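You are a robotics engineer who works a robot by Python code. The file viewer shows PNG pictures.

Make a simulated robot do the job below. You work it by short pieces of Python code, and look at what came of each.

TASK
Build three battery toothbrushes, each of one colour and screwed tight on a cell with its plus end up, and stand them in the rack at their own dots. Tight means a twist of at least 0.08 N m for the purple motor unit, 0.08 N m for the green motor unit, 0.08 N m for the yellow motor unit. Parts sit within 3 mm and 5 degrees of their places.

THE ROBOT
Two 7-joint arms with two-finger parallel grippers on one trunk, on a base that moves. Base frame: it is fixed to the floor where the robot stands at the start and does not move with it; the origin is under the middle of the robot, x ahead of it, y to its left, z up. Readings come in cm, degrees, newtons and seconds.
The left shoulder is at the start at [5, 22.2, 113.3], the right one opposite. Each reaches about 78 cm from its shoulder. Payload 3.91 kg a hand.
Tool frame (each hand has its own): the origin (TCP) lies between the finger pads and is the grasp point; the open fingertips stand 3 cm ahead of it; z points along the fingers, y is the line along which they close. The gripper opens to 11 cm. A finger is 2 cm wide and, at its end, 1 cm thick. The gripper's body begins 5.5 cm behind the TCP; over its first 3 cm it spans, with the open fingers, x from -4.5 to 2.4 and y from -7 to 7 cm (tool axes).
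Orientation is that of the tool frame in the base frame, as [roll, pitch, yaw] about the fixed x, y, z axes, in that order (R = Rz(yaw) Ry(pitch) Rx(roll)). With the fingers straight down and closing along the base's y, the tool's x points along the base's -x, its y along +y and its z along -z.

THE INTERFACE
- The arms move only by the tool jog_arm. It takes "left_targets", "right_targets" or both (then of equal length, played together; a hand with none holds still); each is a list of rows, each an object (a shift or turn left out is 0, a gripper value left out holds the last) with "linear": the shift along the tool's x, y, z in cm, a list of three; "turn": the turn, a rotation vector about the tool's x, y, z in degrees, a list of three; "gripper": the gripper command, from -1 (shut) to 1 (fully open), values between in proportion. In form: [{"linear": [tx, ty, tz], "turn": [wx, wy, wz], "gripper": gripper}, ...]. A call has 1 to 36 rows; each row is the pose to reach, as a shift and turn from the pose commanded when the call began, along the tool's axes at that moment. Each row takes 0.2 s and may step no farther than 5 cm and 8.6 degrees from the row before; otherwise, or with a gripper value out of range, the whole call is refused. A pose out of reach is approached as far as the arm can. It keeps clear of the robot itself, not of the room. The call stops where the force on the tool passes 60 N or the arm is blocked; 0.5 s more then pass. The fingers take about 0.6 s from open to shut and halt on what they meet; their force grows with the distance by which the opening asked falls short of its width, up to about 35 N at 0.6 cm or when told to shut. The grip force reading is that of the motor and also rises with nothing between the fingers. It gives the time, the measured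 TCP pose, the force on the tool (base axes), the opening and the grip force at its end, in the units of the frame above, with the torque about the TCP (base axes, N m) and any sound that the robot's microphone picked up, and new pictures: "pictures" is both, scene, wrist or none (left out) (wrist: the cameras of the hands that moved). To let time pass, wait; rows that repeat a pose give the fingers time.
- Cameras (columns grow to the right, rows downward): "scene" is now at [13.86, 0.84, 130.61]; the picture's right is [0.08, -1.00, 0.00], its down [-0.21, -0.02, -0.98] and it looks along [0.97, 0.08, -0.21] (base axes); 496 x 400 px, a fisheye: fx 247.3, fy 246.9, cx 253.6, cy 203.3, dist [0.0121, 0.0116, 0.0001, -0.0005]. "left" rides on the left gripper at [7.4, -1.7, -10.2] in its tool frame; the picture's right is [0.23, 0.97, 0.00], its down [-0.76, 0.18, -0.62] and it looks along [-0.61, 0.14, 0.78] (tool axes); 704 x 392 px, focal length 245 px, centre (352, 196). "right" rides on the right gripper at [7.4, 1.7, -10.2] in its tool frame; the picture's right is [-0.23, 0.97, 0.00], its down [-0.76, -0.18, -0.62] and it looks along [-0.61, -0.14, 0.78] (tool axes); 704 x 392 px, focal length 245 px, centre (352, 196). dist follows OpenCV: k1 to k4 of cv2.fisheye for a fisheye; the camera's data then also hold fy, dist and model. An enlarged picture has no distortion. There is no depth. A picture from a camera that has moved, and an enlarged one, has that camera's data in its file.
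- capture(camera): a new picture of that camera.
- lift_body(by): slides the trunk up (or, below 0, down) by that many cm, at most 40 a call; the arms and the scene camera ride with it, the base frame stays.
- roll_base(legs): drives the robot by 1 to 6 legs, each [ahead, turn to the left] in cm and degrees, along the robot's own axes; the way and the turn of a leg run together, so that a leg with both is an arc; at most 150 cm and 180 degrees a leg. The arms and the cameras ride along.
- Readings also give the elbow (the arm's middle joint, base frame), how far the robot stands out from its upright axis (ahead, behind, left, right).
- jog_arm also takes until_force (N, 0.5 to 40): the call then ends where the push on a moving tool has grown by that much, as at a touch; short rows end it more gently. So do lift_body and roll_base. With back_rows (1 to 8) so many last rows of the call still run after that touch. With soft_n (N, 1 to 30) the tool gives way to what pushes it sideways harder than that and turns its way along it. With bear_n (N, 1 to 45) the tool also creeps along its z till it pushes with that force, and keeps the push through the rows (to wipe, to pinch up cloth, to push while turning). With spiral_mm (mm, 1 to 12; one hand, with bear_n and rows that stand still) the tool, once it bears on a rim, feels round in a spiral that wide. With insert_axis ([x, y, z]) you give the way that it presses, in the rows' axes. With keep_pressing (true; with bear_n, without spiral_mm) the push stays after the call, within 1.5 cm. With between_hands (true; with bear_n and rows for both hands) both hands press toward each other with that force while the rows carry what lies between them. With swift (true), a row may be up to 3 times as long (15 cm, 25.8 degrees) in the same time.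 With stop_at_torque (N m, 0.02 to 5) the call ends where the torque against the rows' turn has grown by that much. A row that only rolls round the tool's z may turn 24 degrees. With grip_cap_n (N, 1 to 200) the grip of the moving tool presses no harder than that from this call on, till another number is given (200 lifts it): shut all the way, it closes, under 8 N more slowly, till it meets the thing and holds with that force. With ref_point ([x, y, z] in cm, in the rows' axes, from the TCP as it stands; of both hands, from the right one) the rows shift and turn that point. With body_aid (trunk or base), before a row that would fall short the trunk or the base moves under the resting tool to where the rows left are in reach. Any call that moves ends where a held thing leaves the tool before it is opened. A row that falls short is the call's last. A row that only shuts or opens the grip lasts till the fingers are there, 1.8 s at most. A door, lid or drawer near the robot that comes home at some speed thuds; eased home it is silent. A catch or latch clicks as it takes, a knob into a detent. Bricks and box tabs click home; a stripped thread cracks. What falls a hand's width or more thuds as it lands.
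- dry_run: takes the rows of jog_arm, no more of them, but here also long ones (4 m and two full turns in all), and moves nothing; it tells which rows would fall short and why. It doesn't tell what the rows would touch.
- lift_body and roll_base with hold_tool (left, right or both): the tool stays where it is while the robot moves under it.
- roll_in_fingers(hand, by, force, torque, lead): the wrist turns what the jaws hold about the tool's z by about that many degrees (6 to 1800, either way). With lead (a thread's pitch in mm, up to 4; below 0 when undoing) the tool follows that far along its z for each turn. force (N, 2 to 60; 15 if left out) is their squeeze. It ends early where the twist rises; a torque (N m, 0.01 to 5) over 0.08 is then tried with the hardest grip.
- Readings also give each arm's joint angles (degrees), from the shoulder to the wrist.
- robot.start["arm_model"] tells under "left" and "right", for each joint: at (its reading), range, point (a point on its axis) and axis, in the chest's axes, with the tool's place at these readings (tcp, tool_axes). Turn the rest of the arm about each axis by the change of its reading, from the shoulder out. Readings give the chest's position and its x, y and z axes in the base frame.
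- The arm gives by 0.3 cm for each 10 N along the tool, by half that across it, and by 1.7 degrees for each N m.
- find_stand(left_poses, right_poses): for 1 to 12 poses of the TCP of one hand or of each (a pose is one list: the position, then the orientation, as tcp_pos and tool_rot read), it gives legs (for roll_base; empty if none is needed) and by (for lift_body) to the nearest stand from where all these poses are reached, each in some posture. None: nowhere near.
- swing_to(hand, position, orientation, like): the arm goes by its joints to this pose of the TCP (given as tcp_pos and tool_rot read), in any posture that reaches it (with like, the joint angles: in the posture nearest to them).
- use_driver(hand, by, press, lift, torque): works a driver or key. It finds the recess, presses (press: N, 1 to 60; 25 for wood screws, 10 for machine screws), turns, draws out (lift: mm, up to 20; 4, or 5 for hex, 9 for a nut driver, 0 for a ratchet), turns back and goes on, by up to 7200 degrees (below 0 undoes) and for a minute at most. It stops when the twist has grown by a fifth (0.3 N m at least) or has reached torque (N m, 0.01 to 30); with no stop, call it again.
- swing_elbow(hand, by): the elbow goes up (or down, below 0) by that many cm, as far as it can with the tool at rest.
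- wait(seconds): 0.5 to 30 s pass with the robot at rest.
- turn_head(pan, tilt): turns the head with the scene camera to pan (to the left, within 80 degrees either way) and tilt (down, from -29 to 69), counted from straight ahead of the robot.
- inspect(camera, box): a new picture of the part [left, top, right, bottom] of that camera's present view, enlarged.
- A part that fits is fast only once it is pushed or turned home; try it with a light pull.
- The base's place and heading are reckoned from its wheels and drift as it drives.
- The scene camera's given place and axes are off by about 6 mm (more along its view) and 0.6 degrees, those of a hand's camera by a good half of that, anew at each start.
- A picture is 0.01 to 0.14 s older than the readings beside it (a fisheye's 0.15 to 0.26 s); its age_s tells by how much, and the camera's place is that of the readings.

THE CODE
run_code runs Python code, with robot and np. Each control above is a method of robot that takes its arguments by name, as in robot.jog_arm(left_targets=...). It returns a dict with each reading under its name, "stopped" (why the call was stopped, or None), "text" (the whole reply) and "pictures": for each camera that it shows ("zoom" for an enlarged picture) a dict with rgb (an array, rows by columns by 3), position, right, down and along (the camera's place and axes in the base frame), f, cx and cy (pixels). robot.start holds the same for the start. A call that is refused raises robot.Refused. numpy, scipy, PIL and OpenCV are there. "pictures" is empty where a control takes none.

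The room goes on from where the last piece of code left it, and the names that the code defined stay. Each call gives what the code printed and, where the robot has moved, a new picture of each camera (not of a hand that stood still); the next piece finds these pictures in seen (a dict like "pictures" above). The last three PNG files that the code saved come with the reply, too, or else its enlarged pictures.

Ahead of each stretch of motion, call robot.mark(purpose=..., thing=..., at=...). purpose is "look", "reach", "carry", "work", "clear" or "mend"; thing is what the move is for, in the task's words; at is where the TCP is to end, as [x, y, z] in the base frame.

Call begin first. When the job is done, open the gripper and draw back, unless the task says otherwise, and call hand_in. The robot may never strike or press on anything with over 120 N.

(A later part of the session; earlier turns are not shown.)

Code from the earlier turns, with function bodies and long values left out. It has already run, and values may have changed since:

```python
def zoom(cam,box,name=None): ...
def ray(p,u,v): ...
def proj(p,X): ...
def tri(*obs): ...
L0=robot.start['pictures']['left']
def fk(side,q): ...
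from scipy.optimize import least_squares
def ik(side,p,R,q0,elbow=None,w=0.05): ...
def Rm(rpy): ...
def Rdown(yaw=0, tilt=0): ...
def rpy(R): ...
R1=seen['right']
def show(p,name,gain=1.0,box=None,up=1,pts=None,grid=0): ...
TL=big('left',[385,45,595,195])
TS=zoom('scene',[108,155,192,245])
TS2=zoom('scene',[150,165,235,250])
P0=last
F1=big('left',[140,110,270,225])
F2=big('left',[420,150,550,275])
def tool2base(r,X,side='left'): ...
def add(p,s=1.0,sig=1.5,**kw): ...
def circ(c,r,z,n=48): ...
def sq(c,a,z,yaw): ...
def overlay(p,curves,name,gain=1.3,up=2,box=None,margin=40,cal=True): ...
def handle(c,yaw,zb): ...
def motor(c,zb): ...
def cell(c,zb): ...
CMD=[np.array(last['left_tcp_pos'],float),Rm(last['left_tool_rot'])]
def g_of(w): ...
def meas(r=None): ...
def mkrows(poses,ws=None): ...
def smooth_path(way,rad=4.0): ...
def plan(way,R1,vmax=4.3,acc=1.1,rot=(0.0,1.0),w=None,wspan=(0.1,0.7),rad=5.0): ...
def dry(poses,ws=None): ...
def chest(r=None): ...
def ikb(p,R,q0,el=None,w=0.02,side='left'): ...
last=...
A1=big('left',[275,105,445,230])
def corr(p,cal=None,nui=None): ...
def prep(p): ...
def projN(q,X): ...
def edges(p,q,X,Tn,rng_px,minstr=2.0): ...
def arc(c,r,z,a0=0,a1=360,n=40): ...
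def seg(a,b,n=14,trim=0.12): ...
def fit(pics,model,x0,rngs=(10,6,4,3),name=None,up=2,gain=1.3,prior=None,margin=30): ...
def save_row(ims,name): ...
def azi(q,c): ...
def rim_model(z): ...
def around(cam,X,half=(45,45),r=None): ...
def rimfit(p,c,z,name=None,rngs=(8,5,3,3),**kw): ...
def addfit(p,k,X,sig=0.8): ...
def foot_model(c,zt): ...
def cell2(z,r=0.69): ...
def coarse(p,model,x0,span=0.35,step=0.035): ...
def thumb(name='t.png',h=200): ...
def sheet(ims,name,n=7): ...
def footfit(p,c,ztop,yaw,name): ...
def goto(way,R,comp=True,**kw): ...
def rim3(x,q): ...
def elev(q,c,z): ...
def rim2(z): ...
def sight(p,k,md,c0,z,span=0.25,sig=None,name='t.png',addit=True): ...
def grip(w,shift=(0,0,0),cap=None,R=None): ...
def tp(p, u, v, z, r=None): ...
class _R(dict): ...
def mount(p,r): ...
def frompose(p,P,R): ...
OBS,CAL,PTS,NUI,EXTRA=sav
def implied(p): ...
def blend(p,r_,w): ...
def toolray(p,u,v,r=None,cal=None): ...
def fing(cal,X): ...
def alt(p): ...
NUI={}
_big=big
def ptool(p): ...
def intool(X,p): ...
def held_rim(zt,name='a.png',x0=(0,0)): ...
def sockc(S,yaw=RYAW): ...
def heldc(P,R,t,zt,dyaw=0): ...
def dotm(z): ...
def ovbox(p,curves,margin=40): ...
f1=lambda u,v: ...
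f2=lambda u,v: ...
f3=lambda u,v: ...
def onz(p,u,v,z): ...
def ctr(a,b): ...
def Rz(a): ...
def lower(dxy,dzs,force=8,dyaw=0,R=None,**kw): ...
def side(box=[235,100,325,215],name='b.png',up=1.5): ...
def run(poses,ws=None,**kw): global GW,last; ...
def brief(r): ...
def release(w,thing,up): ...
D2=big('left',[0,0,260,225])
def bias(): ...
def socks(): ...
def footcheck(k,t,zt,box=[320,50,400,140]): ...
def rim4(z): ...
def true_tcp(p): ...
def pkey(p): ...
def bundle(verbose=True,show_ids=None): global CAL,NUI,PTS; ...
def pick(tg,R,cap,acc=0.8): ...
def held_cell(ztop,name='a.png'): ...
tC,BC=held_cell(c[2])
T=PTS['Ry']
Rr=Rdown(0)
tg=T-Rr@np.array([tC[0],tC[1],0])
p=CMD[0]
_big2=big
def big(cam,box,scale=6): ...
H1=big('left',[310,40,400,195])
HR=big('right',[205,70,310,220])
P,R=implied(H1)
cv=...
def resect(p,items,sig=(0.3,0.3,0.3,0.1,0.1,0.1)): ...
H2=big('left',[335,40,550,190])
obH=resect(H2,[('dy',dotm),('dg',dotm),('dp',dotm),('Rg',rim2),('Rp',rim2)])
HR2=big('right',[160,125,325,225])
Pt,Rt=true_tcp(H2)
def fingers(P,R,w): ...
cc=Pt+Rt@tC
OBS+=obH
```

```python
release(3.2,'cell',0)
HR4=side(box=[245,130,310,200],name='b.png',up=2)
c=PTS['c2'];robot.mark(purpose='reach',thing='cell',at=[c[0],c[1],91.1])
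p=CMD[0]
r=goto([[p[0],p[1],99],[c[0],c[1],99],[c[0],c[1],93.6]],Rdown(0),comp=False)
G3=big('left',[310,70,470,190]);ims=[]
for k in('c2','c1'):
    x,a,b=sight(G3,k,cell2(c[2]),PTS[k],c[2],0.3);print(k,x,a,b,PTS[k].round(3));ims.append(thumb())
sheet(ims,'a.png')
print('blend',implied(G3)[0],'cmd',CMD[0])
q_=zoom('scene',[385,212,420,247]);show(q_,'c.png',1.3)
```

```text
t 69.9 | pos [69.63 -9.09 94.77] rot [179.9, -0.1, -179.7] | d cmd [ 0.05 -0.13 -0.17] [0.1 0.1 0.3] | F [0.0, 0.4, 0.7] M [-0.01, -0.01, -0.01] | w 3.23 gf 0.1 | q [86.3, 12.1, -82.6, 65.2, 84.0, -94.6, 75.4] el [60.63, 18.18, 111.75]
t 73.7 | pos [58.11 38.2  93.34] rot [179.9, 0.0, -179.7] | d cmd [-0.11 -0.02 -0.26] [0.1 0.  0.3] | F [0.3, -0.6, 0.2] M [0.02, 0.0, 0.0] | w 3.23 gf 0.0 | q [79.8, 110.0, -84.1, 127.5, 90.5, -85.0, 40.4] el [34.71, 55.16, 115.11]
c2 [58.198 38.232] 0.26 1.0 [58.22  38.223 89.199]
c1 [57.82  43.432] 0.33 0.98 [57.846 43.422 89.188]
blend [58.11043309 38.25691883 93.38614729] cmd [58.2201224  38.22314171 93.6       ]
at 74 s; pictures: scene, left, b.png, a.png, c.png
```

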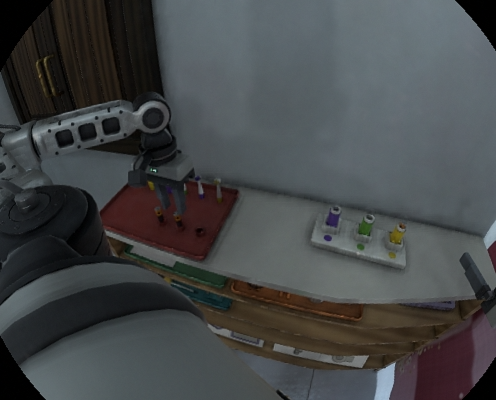

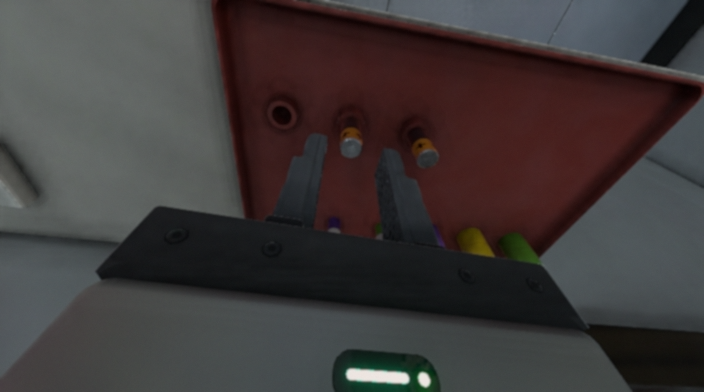

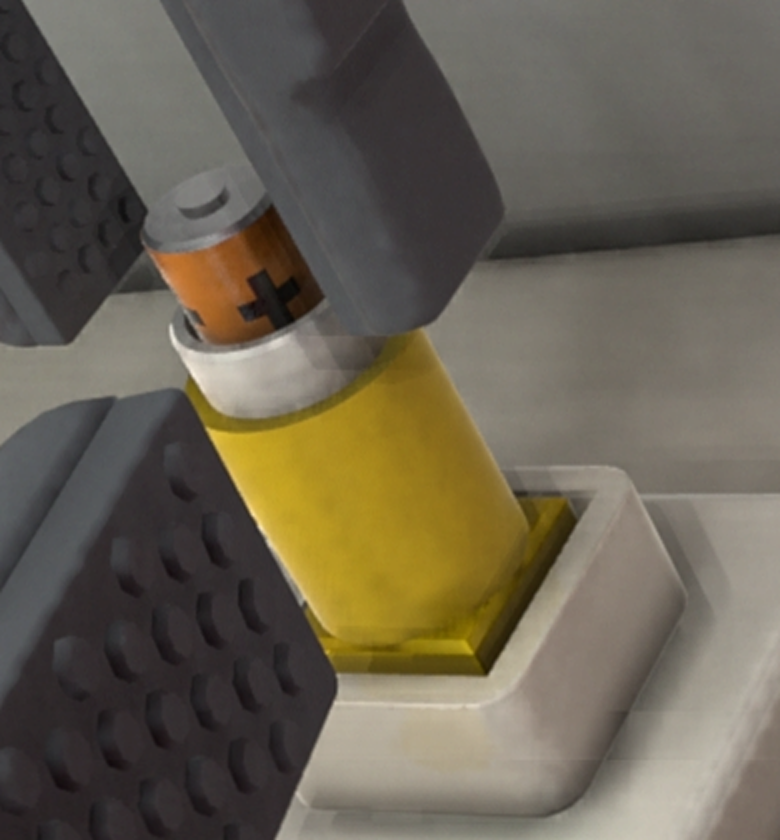

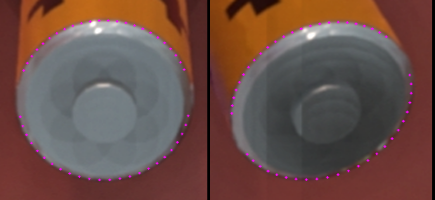

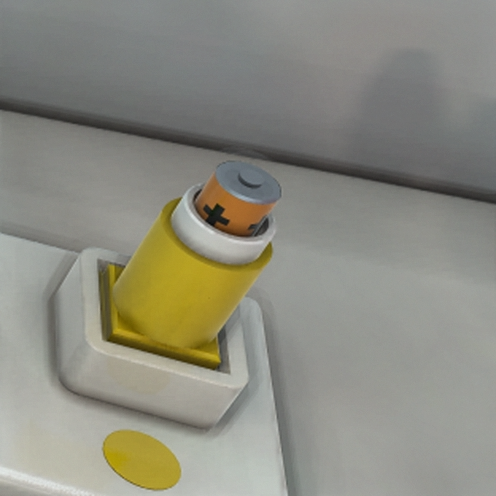

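```python
c=PTS['c2']
r=pick([c[0]+0.03,c[1],91.2],Rdown(0),20)
tC,BC=held_cell(c[2],'c.png')
def cell_over(k):
    T=PTS['R'+k];Rr=Rdown(0)
    tg=T-Rr@np.array([tC[0],tC[1],0]);tg[2]=T[2]+0.9+4.8+tC[2];tg[0]-=0.03
    robot.mark(purpose='carry',thing='cell',at=[tg[0],tg[1],T[2]+3.2])
    p=CMD[0]
    return goto([[p[0],p[1],102],[tg[0],tg[1],102],tg],Rr,comp=False)
def locate():
    """the hand's true pose from the three dots in its camera"""
    p0=robot.capture(camera='left')['pictures']['left'];U=np.array([proj(p0,PTS['d'+k]) for k in 'ygp'])
    Hh=big('left',[max(0,int(U[:,0].min()-24)),max(0,int(U[:,1].min()-22)),int(U[:,0].max()+24),int(U[:,1].max()+22)])
    ob=resect(Hh,[('dy',dotm),('dg',dotm),('dp',dotm)],sig=(.15,.15,.15,.08,.08,.08))
    Pt,Rt=true_tcp(Hh);print('true',Pt.round(2),'blend',implied(Hh)[0].round(2),'cmd',CMD[0].round(2))
    return Pt,Rt,ob
def sideview(box):
    HR=big('right',box);HR2=big('right',[165,185,310,220]);resect(HR2,[('dy',dotm),('dp',dotm)],sig=(.06,.06,.06,.08,.08,.08));return HR
def cell_check(k):
    T=PTS['R'+k];Pt,Rt,ob=locate();OBS.extend(ob)
    H1=big('left',[310,70,400,195]);HR=sideview([120,70,310,200])
    cc=Pt+Rt@tC;cb=Pt+Rt@(tC+[0,0,4.8])
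    cv=[circ(cc,0.66,cc[2]),circ(cc,0.715,cc[2]-1.72),circ(cb,0.715,cb[2]),circ(T,1.0,T[2]),circ(T,0.755,T[2]-0.09),circ(T,1.04,T[2]-0.72)]
    overlay(H1,cv,'a.png',up=2,margin=40);overlay(HR,cv,'b.png',up=2.5,gain=1.6)
    print('shift',(T-cb).round(3));return T-cb,Pt
if 1.2<r['left_gripper_width']<1.5:
    r=cell_over('g');d,Pt=cell_check('g')
```

```text
t 76.1 | pos [58.2  38.27 90.93] rot [179.9, -0.1, -179.7] | d cmd [-0.05  0.05 -0.27] [0.1 0.1 0.3] | F [-0.2, -0.6, -1.2] M [0.03, -0.01, 0.02] | w 1.29 gf 20.8 | q [77.4, 109.2, -87.6, 126.9, 87.6, -80.1, 40.7] el [35.55, 55.15, 115.19]
held cell top [-0.026  0.017  1.753] 0.49 0.91
t 79.6 | pos [69.53 -1.49 98.74] rot [179.9, -0.1, -179.7] | d cmd [-0.04 -0.02 -0.24] [0.1 0.1 0.3] | F [0.5, 0.1, -0.9] M [-0.03, -0.03, 0.01] | w 1.31 gf 20.6 | q [87.8, 26.4, -78.6, 81.6, 86.5, -100.1, 77.3] el [61.45, 25.57, 113.22]
left resect [ 0.05  0.04  0.01 -0.01 -0.01  0.04] res [ 0.2 -0.2 -0.2 -0.2  0.   0.5]
true [69.57 -1.46 98.77] blend [69.54 -1.51 98.75] cmd [69.57 -1.47 98.98]
right resect [ 0.    0.01  0.01 -0.01  0.02  0.01] res [-0.1  0.2  0.2 -0.1]
shift [ 0.041 -0.021 -0.69 ]
at 80 s; pictures: scene, left, c.png, a.png, b.png
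```

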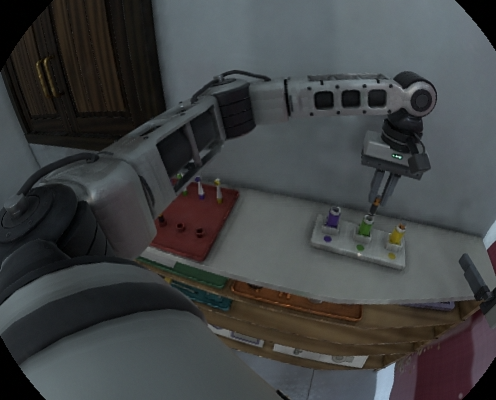

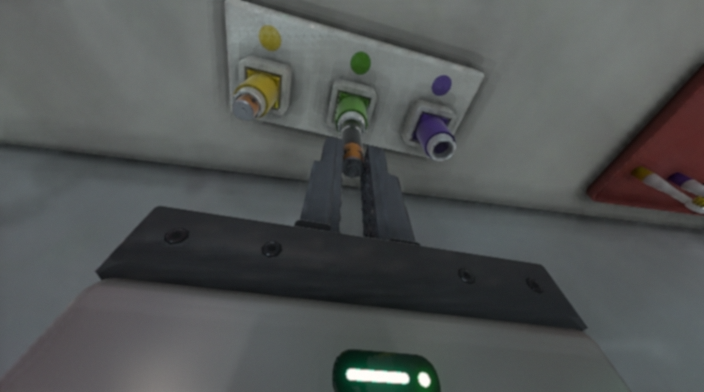

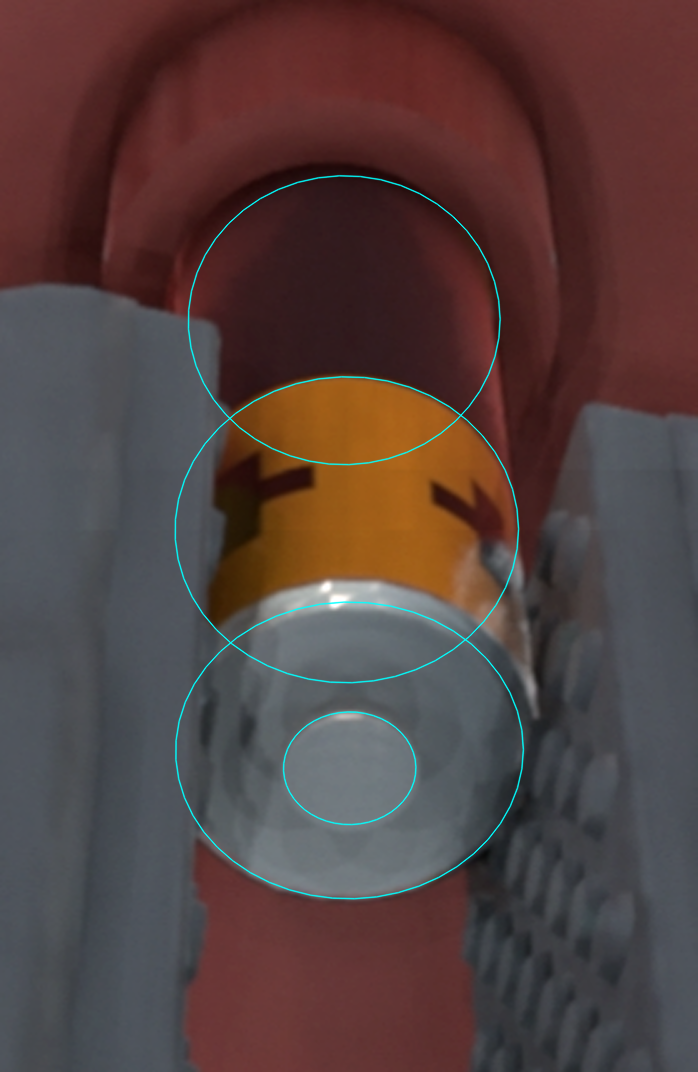

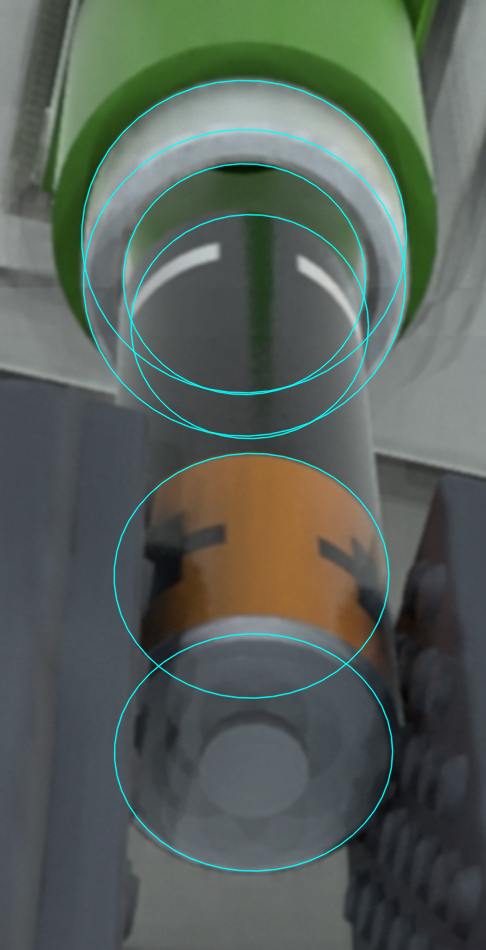

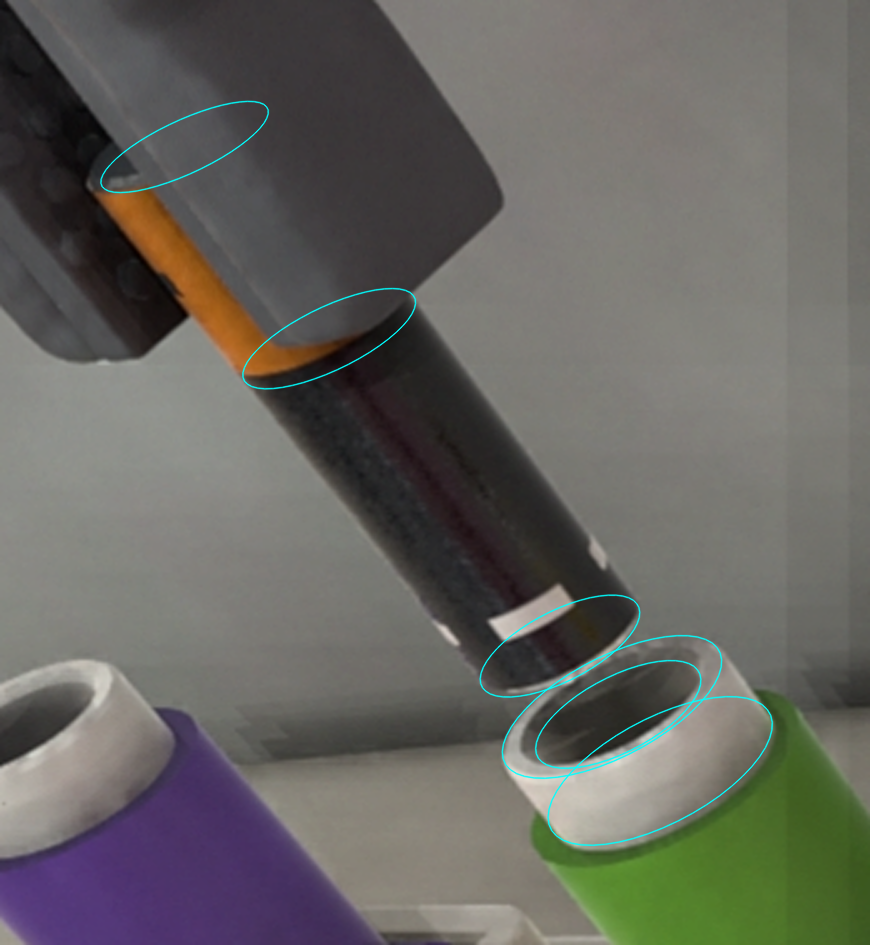

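```python
r=lower((0.03,0.02),[0.3,0.6,0.9,1.3,1.8,2.3,2.8,3.3,3.7,4.0],5)
if r['left_tcp_pos'][2]<95.05:
    release(3.2,'cell',0)
    c=PTS['c1'];robot.mark(purpose='reach',thing='cell',at=[c[0],c[1],91.1])
    p=CMD[0]
    r=goto([[p[0],p[1],99.5],[c[0],c[1],99.5],[c[0],c[1],93.6]],Rdown(0),comp=False)
    G4=big('left',[310,70,400,190])
    x,a,b=sight(G4,'c1',cell2(c[2]),c,c[2],0.3,name='a.png');print(x,a,b,c.round(3),implied(G4)[0],CMD[0])
    side(box=[150,115,325,215],name='b.png',up=1)
```

```text
t 82.0 | pos [69.53 -1.45 94.74] rot [179.9, -0.1, -179.7] | d cmd [-0.07  0.   -0.24] [0.1 0.1 0.3] | F [-0.2, -0.3, -1.1] M [0.01, 0.0, 0.03] | w 1.31 gf 20.2 | q [83.7, 26.9, -80.0, 82.2, 83.4, -96.4, 77.1] el [61.14, 25.84, 110.68]
t 82.6 | pos [69.53 -1.44 94.72] rot [179.9, -0.1, -179.7] | d cmd [-0.07  0.01 -0.26] [0.1 0.1 0.3] | F [0.2, -0.4, -0.5] M [0.02, 0.02, -0.02] | w 3.2 gf 0.1 | q [83.6, 27.0, -79.9, 82.2, 83.4, -96.4, 77.1] el [61.14, 25.84, 110.68]
t 86.5 | pos [57.91 43.41 93.36] rot [179.9, -0.1, -179.7] | d cmd [ 0.06 -0.01 -0.24] [0.1 0.1 0.3] | F [0.2, 0.6, 0.0] M [-0.01, 0.0, -0.03] | w 3.2 gf 0.1 | q [80.3, 116.2, -85.4, 122.1, 91.4, -84.3, 28.7] el [31.74, 55.5, 115.33]
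[57.956 43.401] 0.22 0.98 [57.846 43.422 89.188] [57.92916562 43.4265876  93.40265131] [57.84564035 43.42156332 93.6       ]
at 86 s; pictures: scene, left, a.png, b.png
```

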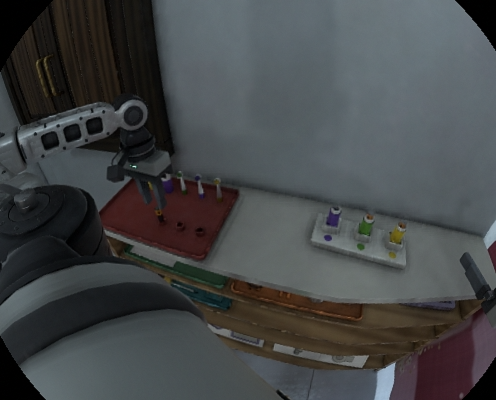

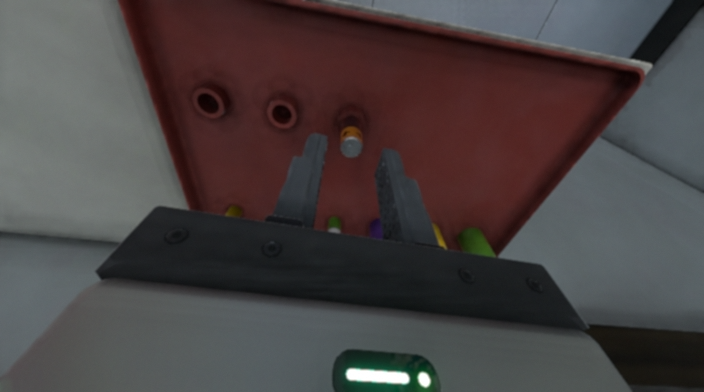

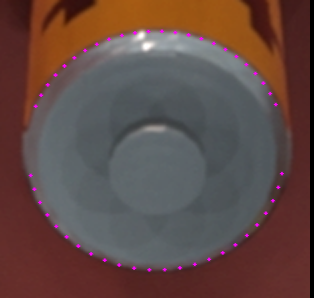

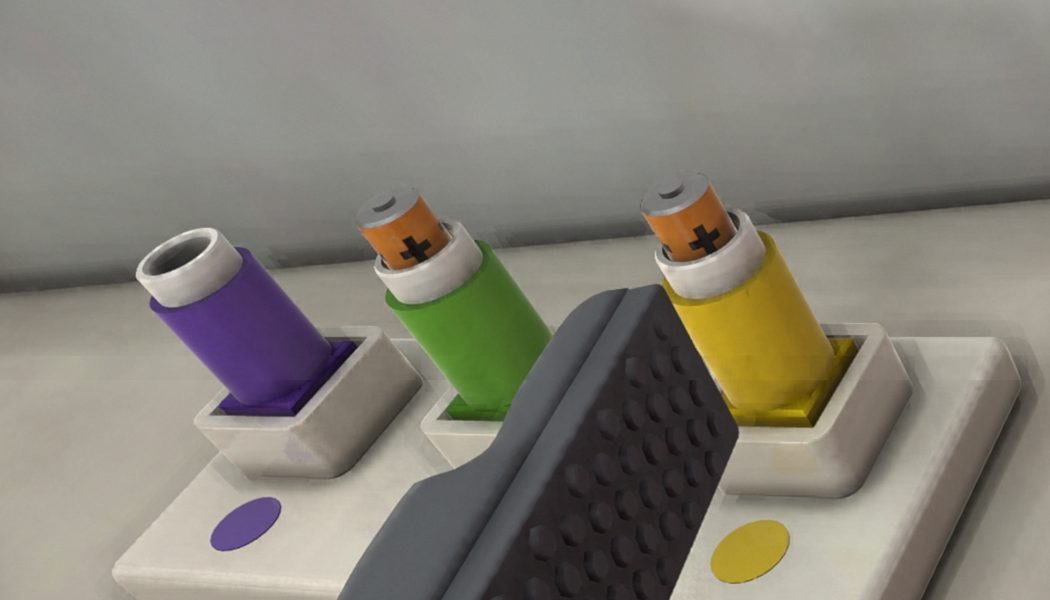

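```python
CMD[0][2]-=0.22
c=PTS['c1']
r=pick([c[0]+0.02,c[1],91.0],Rdown(0),20)
tC,BC=held_cell(c[2],None)
if 1.2<r['left_gripper_width']<1.5:
    r=cell_over('p');d,Pt=cell_check('p')
```

```text
t 88.9 | pos [57.98 43.42 91.02] rot [179.9, -0.1, -179.7] | d cmd [ 0.11 -0.    0.02] [0.1 0.1 0.3] | F [0.0, -0.4, 0.7] M [0.0, 0.01, 0.02] | w 1.29 gf 20.1 | q [78.6, 115.5, -89.1, 121.8, 89.2, -79.6, 29.2] el [31.97, 55.22, 115.39]
held cell top [-0.041  0.019  1.874] 0.46 1.0
t 92.7 | pos [69.61  5.97 99.13] rot [179.9, -0.1, -179.7] | d cmd [-0.03  0.01  0.03] [0.1 0.1 0.3] | F [0.5, 0.2, -0.1] M [-0.01, -0.03, -0.01] | w 1.29 gf 19.6 | q [87.4, 40.2, -77.6, 93.1, 88.7, -100.9, 75.2] el [60.3, 32.68, 112.65]
left resect [-0.    0.01  0.01 -0.   -0.02  0.05] res [ 0.2 -0.5 -0.2  0.3 -0.   0.2]
true [69.67  5.99 99.11] blend [69.65  5.99 99.11] cmd [69.64  5.96 99.1 ]
right resect [-0.02  0.    0.   -0.   -0.01  0.01] res [-0.2  0.1  0.2 -0.1]
shift [ 0.019 -0.043 -0.91 ]
at 93 s; pictures: scene, left, a.png, b.png
```

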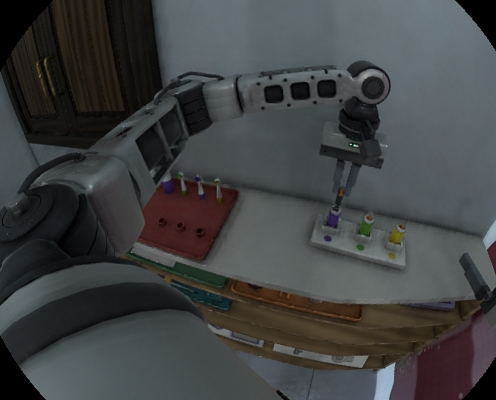

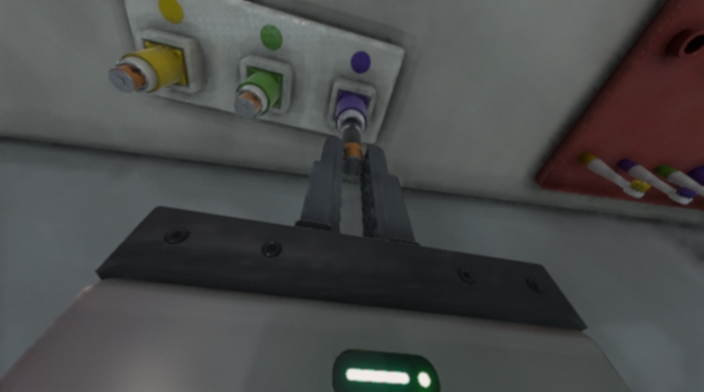

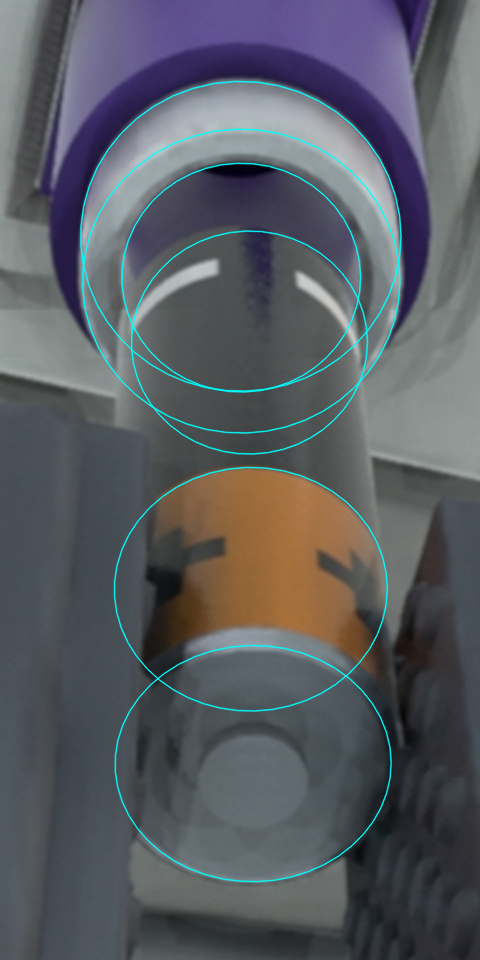

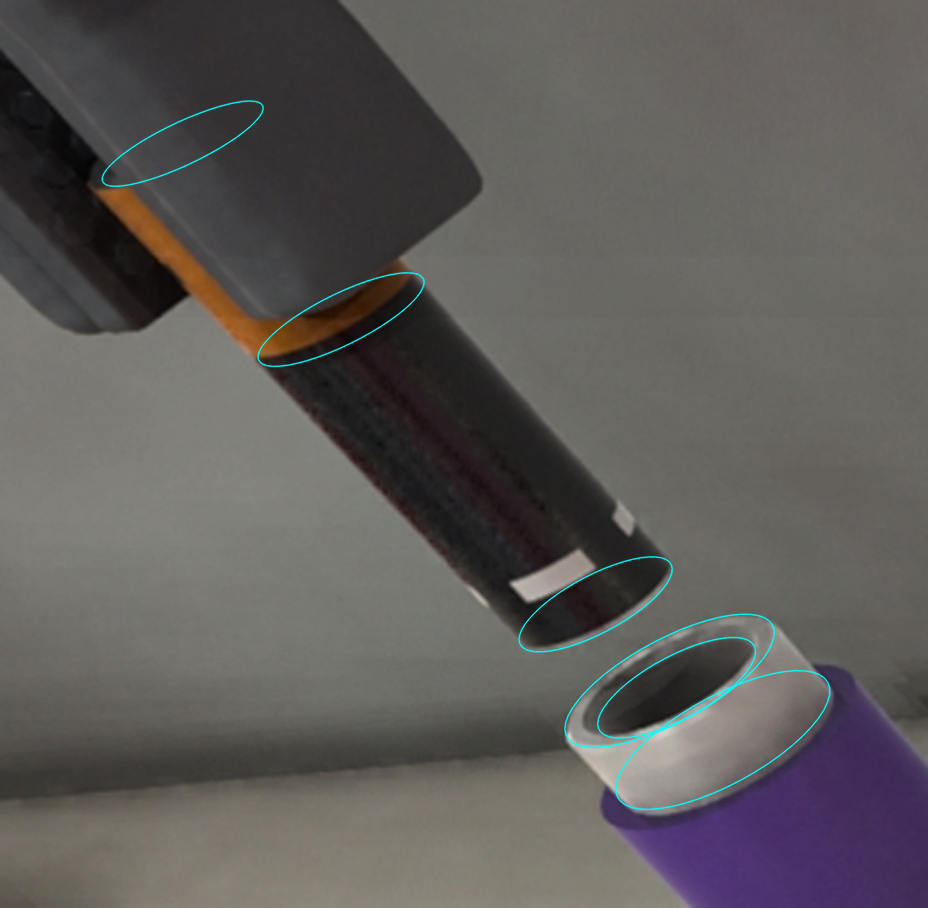

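```python
r=lower((0.02,-0.01),[0.3,0.7,1.1,1.5,2.0,2.5,3.0,3.5,4.0,4.33],5)
if r['left_tcp_pos'][2]<95.05:
    release(3.7,'cell',0)
def tpx(p,u,v,x):
    o,d=toolray(p,u,v);return (o+d*(x-o[0])/d[0]).round(2)
print([tpx(F1,u,v,1.0) for u,v in[(705,72),(590,58),(485,177),(398,178),(290,292),(50,508)]])
print([tpx(F2,u,v,1.0) for u,v in[(146,66),(225,85),(315,232),(385,260),(480,400),(665,655)]])
cab=PTS['cab'];dv=np.array([-np.sin(np.radians(4.2)),np.cos(np.radians(4.2)),0])
cv=[np.array([cab,cab+[0,0,35]]),np.array([cab,cab+dv*25])]
Q=zoom('scene',[90,40,200,180]);Q['cam']='scene'
Q0=frompose(dict(rgb=L0['rgb'],f=244.6,cx=352,cy=196,cam='left'),*meas(P0))
overlay(TS,[np.array([cab,cab+[0,0,3]]),np.array([cab,cab+dv*18])],'a.png',up=2,gain=2.5)
QR=big('right',[0,40,120,170]);show(QR,'b.png',3,pts=[proj(corr(QR),cab+[0,0,h]) for h in(0,1,2,3,4,5)]+[proj(corr(QR),cab+dv*h) for h in(2,4,6,8)])
show(R1,'c.png',3,box=[60,0,240,110],up=6)
```

```text
t 95.1 | pos [69.61  6.   94.86] rot [179.9, -0.1, -179.7] | d cmd [-0.05  0.05  0.09] [0.1 0.1 0.3] | F [0.8, 0.2, 0.0] M [0.0, 0.0, 0.04] | w 1.29 gf 19.6 | q [82.8, 40.7, -80.1, 93.7, 85.0, -95.7, 75.0] el [60.29, 33.22, 111.43]
t 95.7 | pos [69.61  6.01 94.86] rot [179.9, -0.1, -179.7] | d cmd [-0.05  0.06  0.09] [0.1 0.1 0.3] | F [0.0, -0.2, -0.4] M [0.02, 0.01, -0.01] | w 3.68 gf 0.3 | q [82.8, 40.7, -80.1, 93.7, 85.0, -95.7, 75.0] el [60.29, 33.22, 111.43]
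[array([ 1.  , -5.56,  2.94]), array([ 1.  , -6.5 ,  2.74]), array([ 1.  , -6.46,  0.36]), array([ 1.  , -6.98,  0.1 ]), array([ 1.  , -6.92, -1.58]), array([ 1.  , -7.  , -3.91])]
[array([1.  , 5.6 , 2.98]), array([1.  , 6.47, 2.93]), array([1.  , 6.4 , 0.38]), array([1.  , 6.99, 0.14]), array([ 1.  ,  6.97, -1.67]), array([ 1.  ,  7.04, -4.11])]
at 96 s; pictures: scene, left, a.png, b.png, c.png
```

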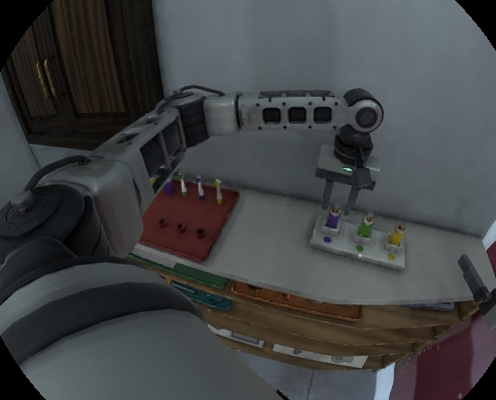

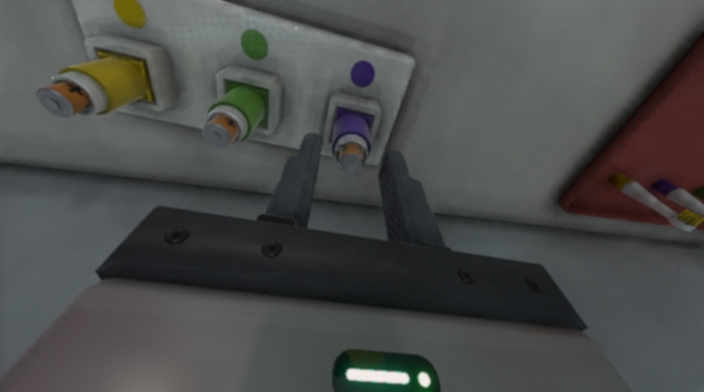

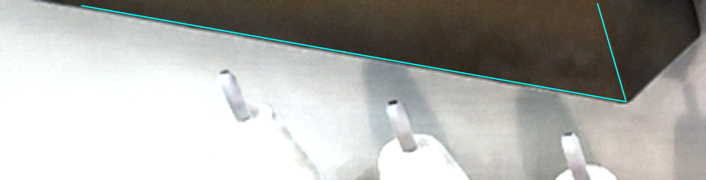

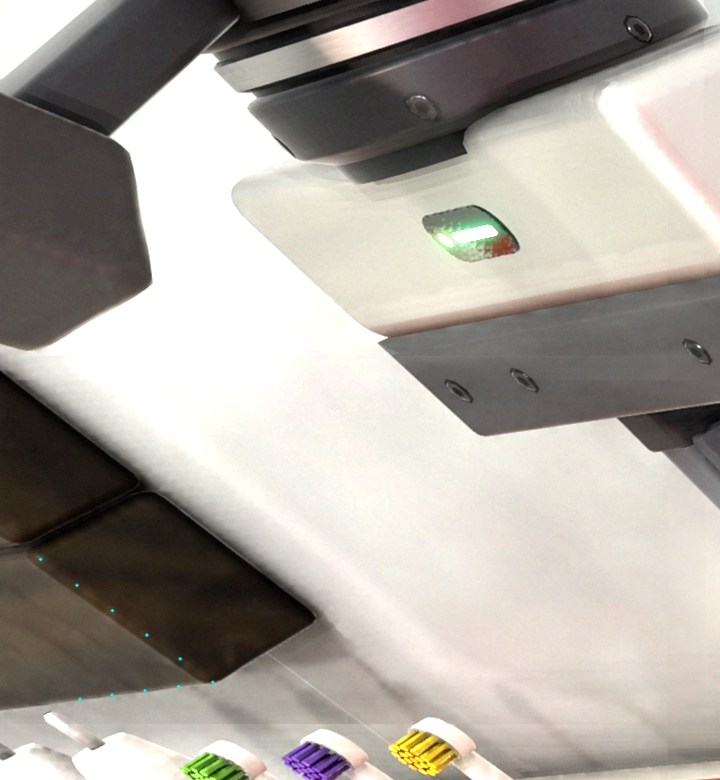

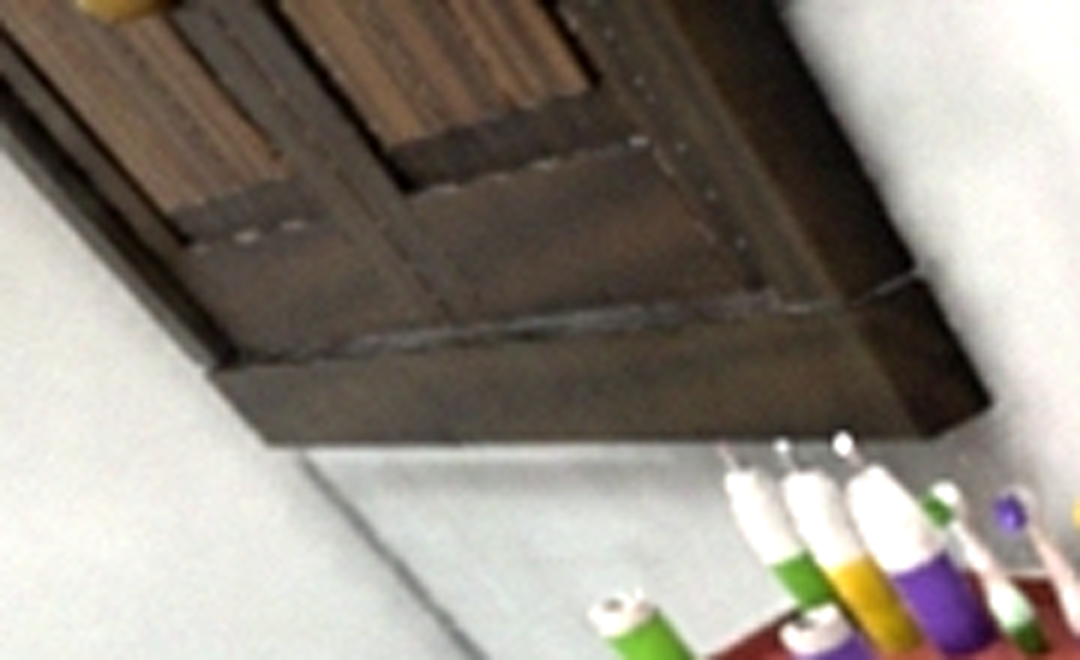

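```python
TILT=13;RM=Rdown(4.2,TILT);Z0=84.45
def mgrasp(k):
    M=PTS['M'+k];return np.array([M[0],M[1],Z0+2.9])-1.8*RM[:,2]
g=mgrasp('p');print(g)
robot.mark(purpose='reach',thing='purple motor unit',at=g.tolist())
p=CMD[0];hi=g-13.5*RM[:,2]
r=goto([[p[0],p[1],101],hi,g-5.5*RM[:,2]],RM,comp=False,rot=(0.12,0.7))
I1=big('left',[215,110,480,245])
def motorc(c,z0): return [circ(c,1.4,z0),circ(c,1.4,z0+2),circ(c,1.4,z0+4.1),circ(c,1.3,z0+5.7),circ(c,0.62,z0+7.55),circ(c,0.17,z0+8.76)]
overlay(I1,motorc(PTS['Mp'],Z0)+motorc(PTS['My'],Z0),'a.png',up=1.5,box=[0,0,1590,810])
```

```text
[68.52596376 49.41574587 89.10386612]
t 99.4 | pos [67.36 49.36 94.54] rot [-179.8, 12.8, -175.7] | d cmd [0.07 0.03 0.08] [-0.21  0.19  0.06] | F [0.0, -0.1, -0.3] M [0.0, -0.01, 0.01] | w 3.68 gf 0.0 | q [80.7, 109.8, -84.9, 103.4, 87.8, -73.6, 21.2] el [35.11, 55.26, 115.13]
at 99 s; pictures: scene, left
```

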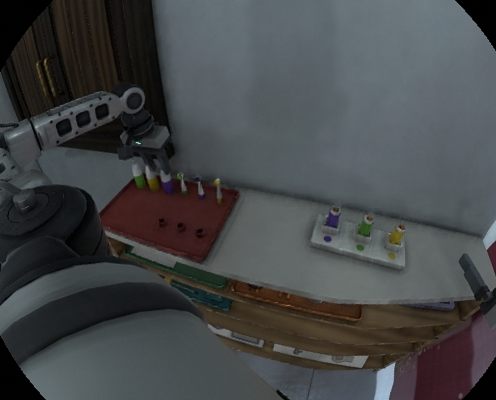

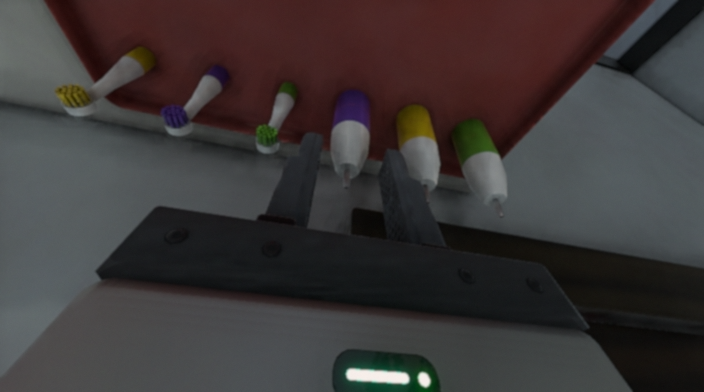

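```python
I1=big('left',[320,80,520,225]);I2=big('left',[50,40,310,160])
overlay(I1,motorc(PTS['Mp'],Z0)+motorc(PTS['My'],Z0)+motorc(PTS['Mg'],Z0)+[np.array([cab,cab+dv*10])],'a.png',up=1.4,box=[0,0,1200,870],gain=1.7)
show(I2,'b.png',1.7)
```

```text
at 99 s; pictures: a.png, b.png
```

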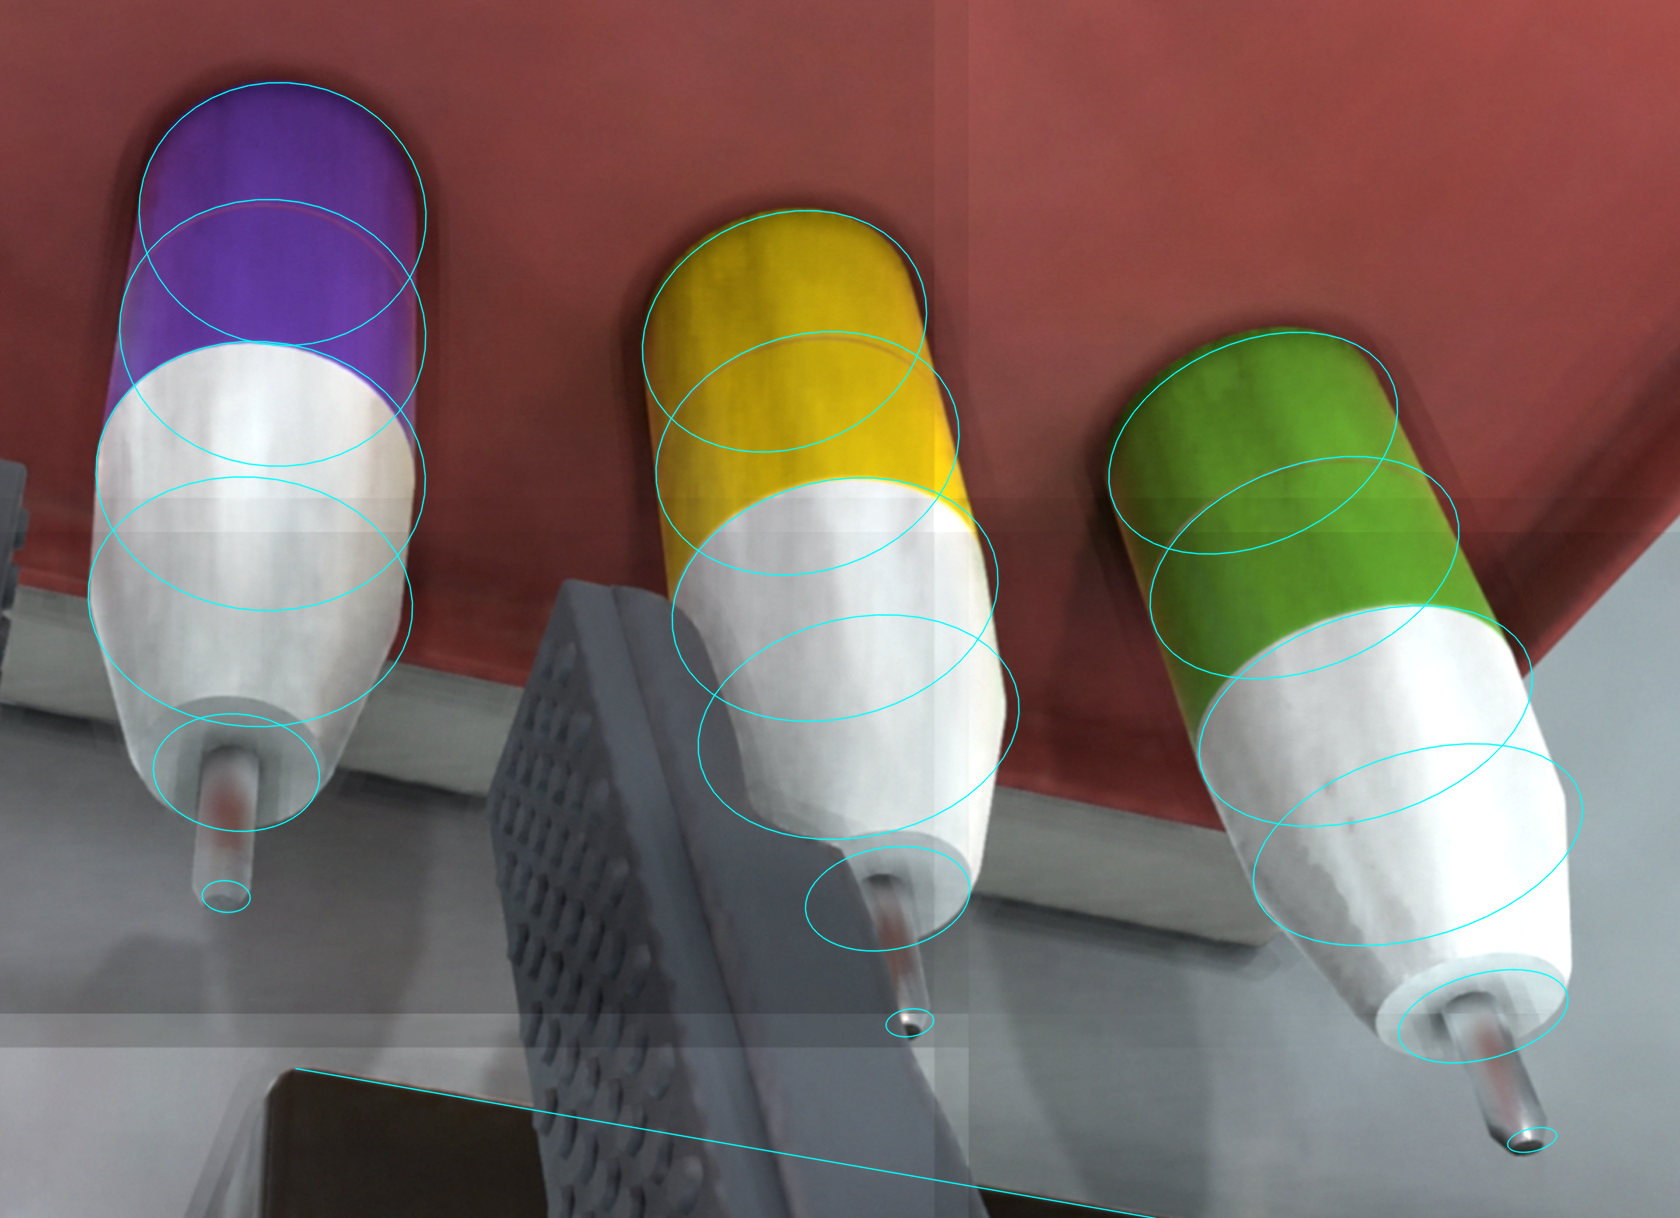

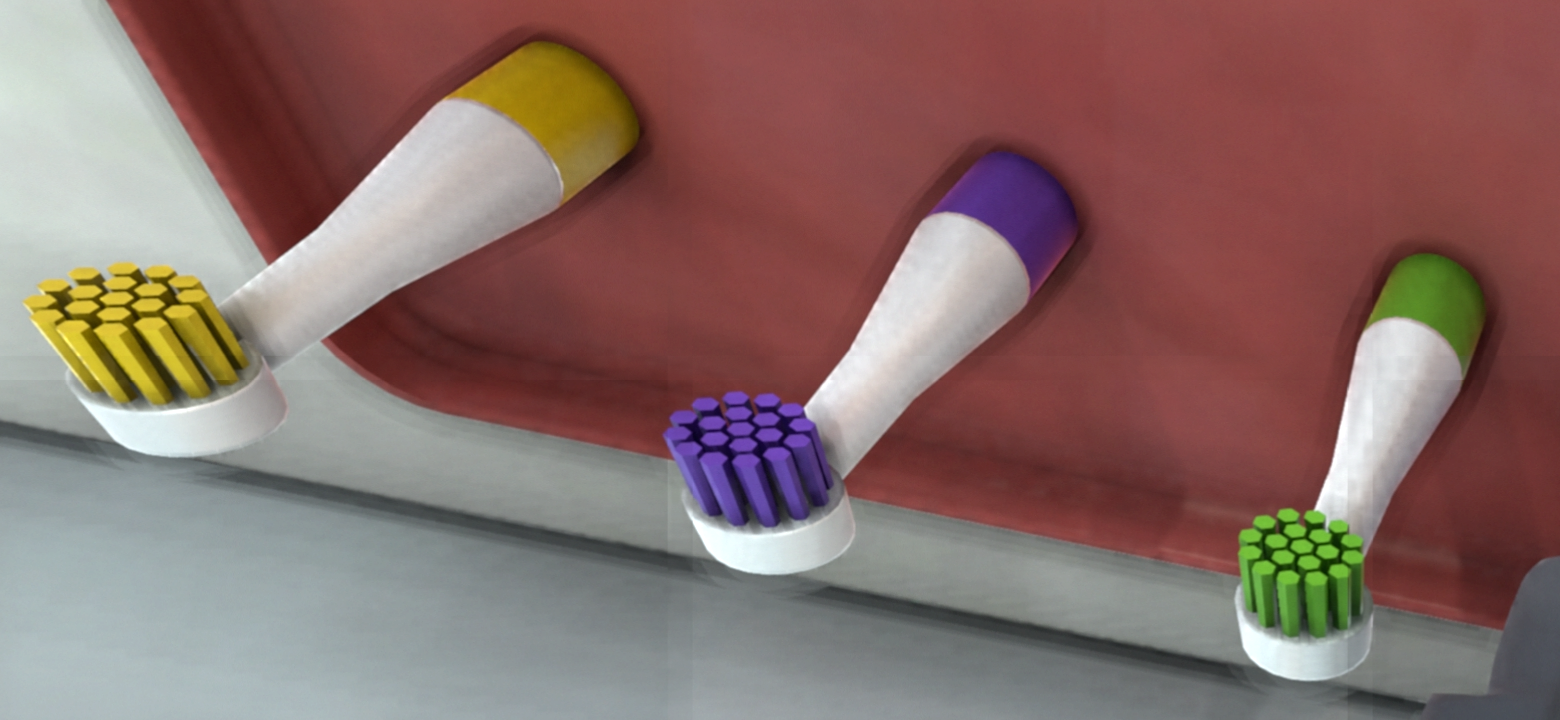

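```python
add(I1,1.4,2,Mp=(225,903),My=(911,1030),Mg=(1526,1144),cab=(290,1068))
add(I2,1,1.2,by=(118,299),bp=(741,429),bg=(1301,547));add(D2,1,1.2,bp=(319,1144),bg=(803,1214))
add(TS2,2,2,bg=(357,149),bp=(568,190),by=(783,231))
bundle(show_ids=['Mp','My','Mg','cab','by','bp','bg','Ry','Rg','Rp','dp','dg','dy'])
def sil(c,r,z1,z2,q,n=12,r2=None):
    v=np.array(c[:2])-q['position'][:2];d=np.linalg.norm(v);a=np.arctan2(v[1],v[0]);b=np.arccos(r/d);r2=r if r2 is None else r2
    return [seg([c[0]+r*np.cos(t),c[1]+r*np.sin(t),z1],[c[0]+r2*np.cos(t),c[1]+r2*np.sin(t),z2],n,0.1) for t in(a+np.pi+b,a+np.pi-b)]
def motm(z0,r=1.36,h=4.1,sides=True):
    def m(x,q):
        a=azi(q,x);return [arc(x,r,z0+h,a+115,a+245,30),arc(x,r,z0+0.02,a+125,a+235,20)]+(sil(x,r,z0+0.3,z0+h-0.2,q) if sides else [])
    return m
for k,ps in(('p',[I1,D2,TS,TL]),('y',[I1,TS,TL]),('g',[I1,TS,TL])):
    M=PTS['M'+k]
    print(k,fit(ps,lambda x,q:motm(x[4],x[2],x[3])(x,q),[M[0],M[1],1.36,4.1,Z0],rngs=(5,3,2.5),name='m%s.png'%k,up=1.3))
def headm(z0,r=0.59,h=1.4):
    def m(x,q):
        a=azi(q,x);return [arc(x,r,z0+h,a+115,a+245,24),arc(x,r,z0+0.02,a+125,a+235,16)]+sil(x,r,z0+0.1,z0+h-0.1,q,8)
    return m
HEAD={}
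for k in 'gpy':
    b=PTS['b'+k];c0=[b[0]+1.0,b[1]+0.07];c0=coarse(I2,headm(Z0),c0,0.4)
    x=fit([I2,D2,A1],lambda x,q:headm(x[4],x[2],x[3])(x,q),[c0[0],c0[1],0.59,1.4,Z0],rngs=(8,5,3,2.5),name='h.png',up=2);print(k,x);HEAD[k]=x[0]
```

```text
rms 0.42
left [-0.08  0.07  0.1  -0.06  0.07  0.34] [0.02 0.05 0.08 0.09 0.05 0.05]
right [-0.02  0.21  0.44  0.03  0.05 -0.1 ] [0.07 0.1  0.12 0.17 0.1  0.08]
scene [-0.2  -0.01 -0.51 -0.31 -0.17  0.29] [0.1  0.14 0.1  0.15 0.09 0.05]
Mg [68.23 59.86 93.2 ] [0.08 0.08 0.09]
Mp [68.98 49.47 93.2 ] [0.08 0.04 0.09]
My [68.6  54.69 93.2 ] [0.08 0.06 0.09]
Rg [69.62 -1.46 91.51] [0.06 0.03 0.08]
Rp [69.71  5.97 91.5 ] [0.07 0.04 0.08]
Ry [69.59 -8.97 91.51] [0.06 0.03 0.08]
bg [68.4  44.18 90.81] [0.07 0.03 0.08]
bp [68.8  38.99 90.77] [0.07 0.04 0.08]
by [69.18 33.82 90.77] [0.07 0.04 0.08]
cab [72.91 51.11 91.52] [0.1  0.05 0.1 ]
dg [66.16 -1.46 85.73] [0.06 0.03 0.08]
dp [66.25  6.03 85.72] [0.06 0.03 0.08]
dy [66.08 -8.94 85.73] [0.06 0.03 0.08]
nui [('l', 0.05), ('l', 0.06), ('l', 0.03), ('l', 0.03), ('l', 0.07), ('l', 0.02), ('l', 0.06), ('l', 0.08), ('l', 0.03), ('l', 0.02), ('l', 0.03), ('l', 0.01), ('l', 0.06), ('l', 0.08), ('l', 0.06), ('l', 0.05), ('r', 0.01), ('r', 0.01), ('r', 0.01), ('r', 0.01), ('r', 0.04), ('s', 0.08), ('s', 0.01), ('s', 0.03), ('s', 0.06)]
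p (array([68.89229687, 49.41788769,  1.34655276,  4.17942532, 84.36274037]), 0.27, 1.0)
y (array([68.72324094, 54.84599131,  1.36363464,  4.20169562, 84.04166583]), 0.16, 0.98)
g (array([68.3772307 , 60.0824965 ,  1.35912651,  4.20481885, 84.0051835 ]), 0.28, 0.99)
g (array([69.26642454, 44.25888265,  0.64837602,  1.61025419, 84.35616544]), 0.21, 0.87)
p (array([69.62230638, 39.11773304,  0.64898447,  1.42298787, 84.56745043]), 0.24, 0.96)
y (array([70.01938245, 33.93477858,  0.6517619 ,  1.42436918, 84.5284601 ]), 0.28, 0.96)
at 99 s; pictures: my.png, mg.png, h.png
```

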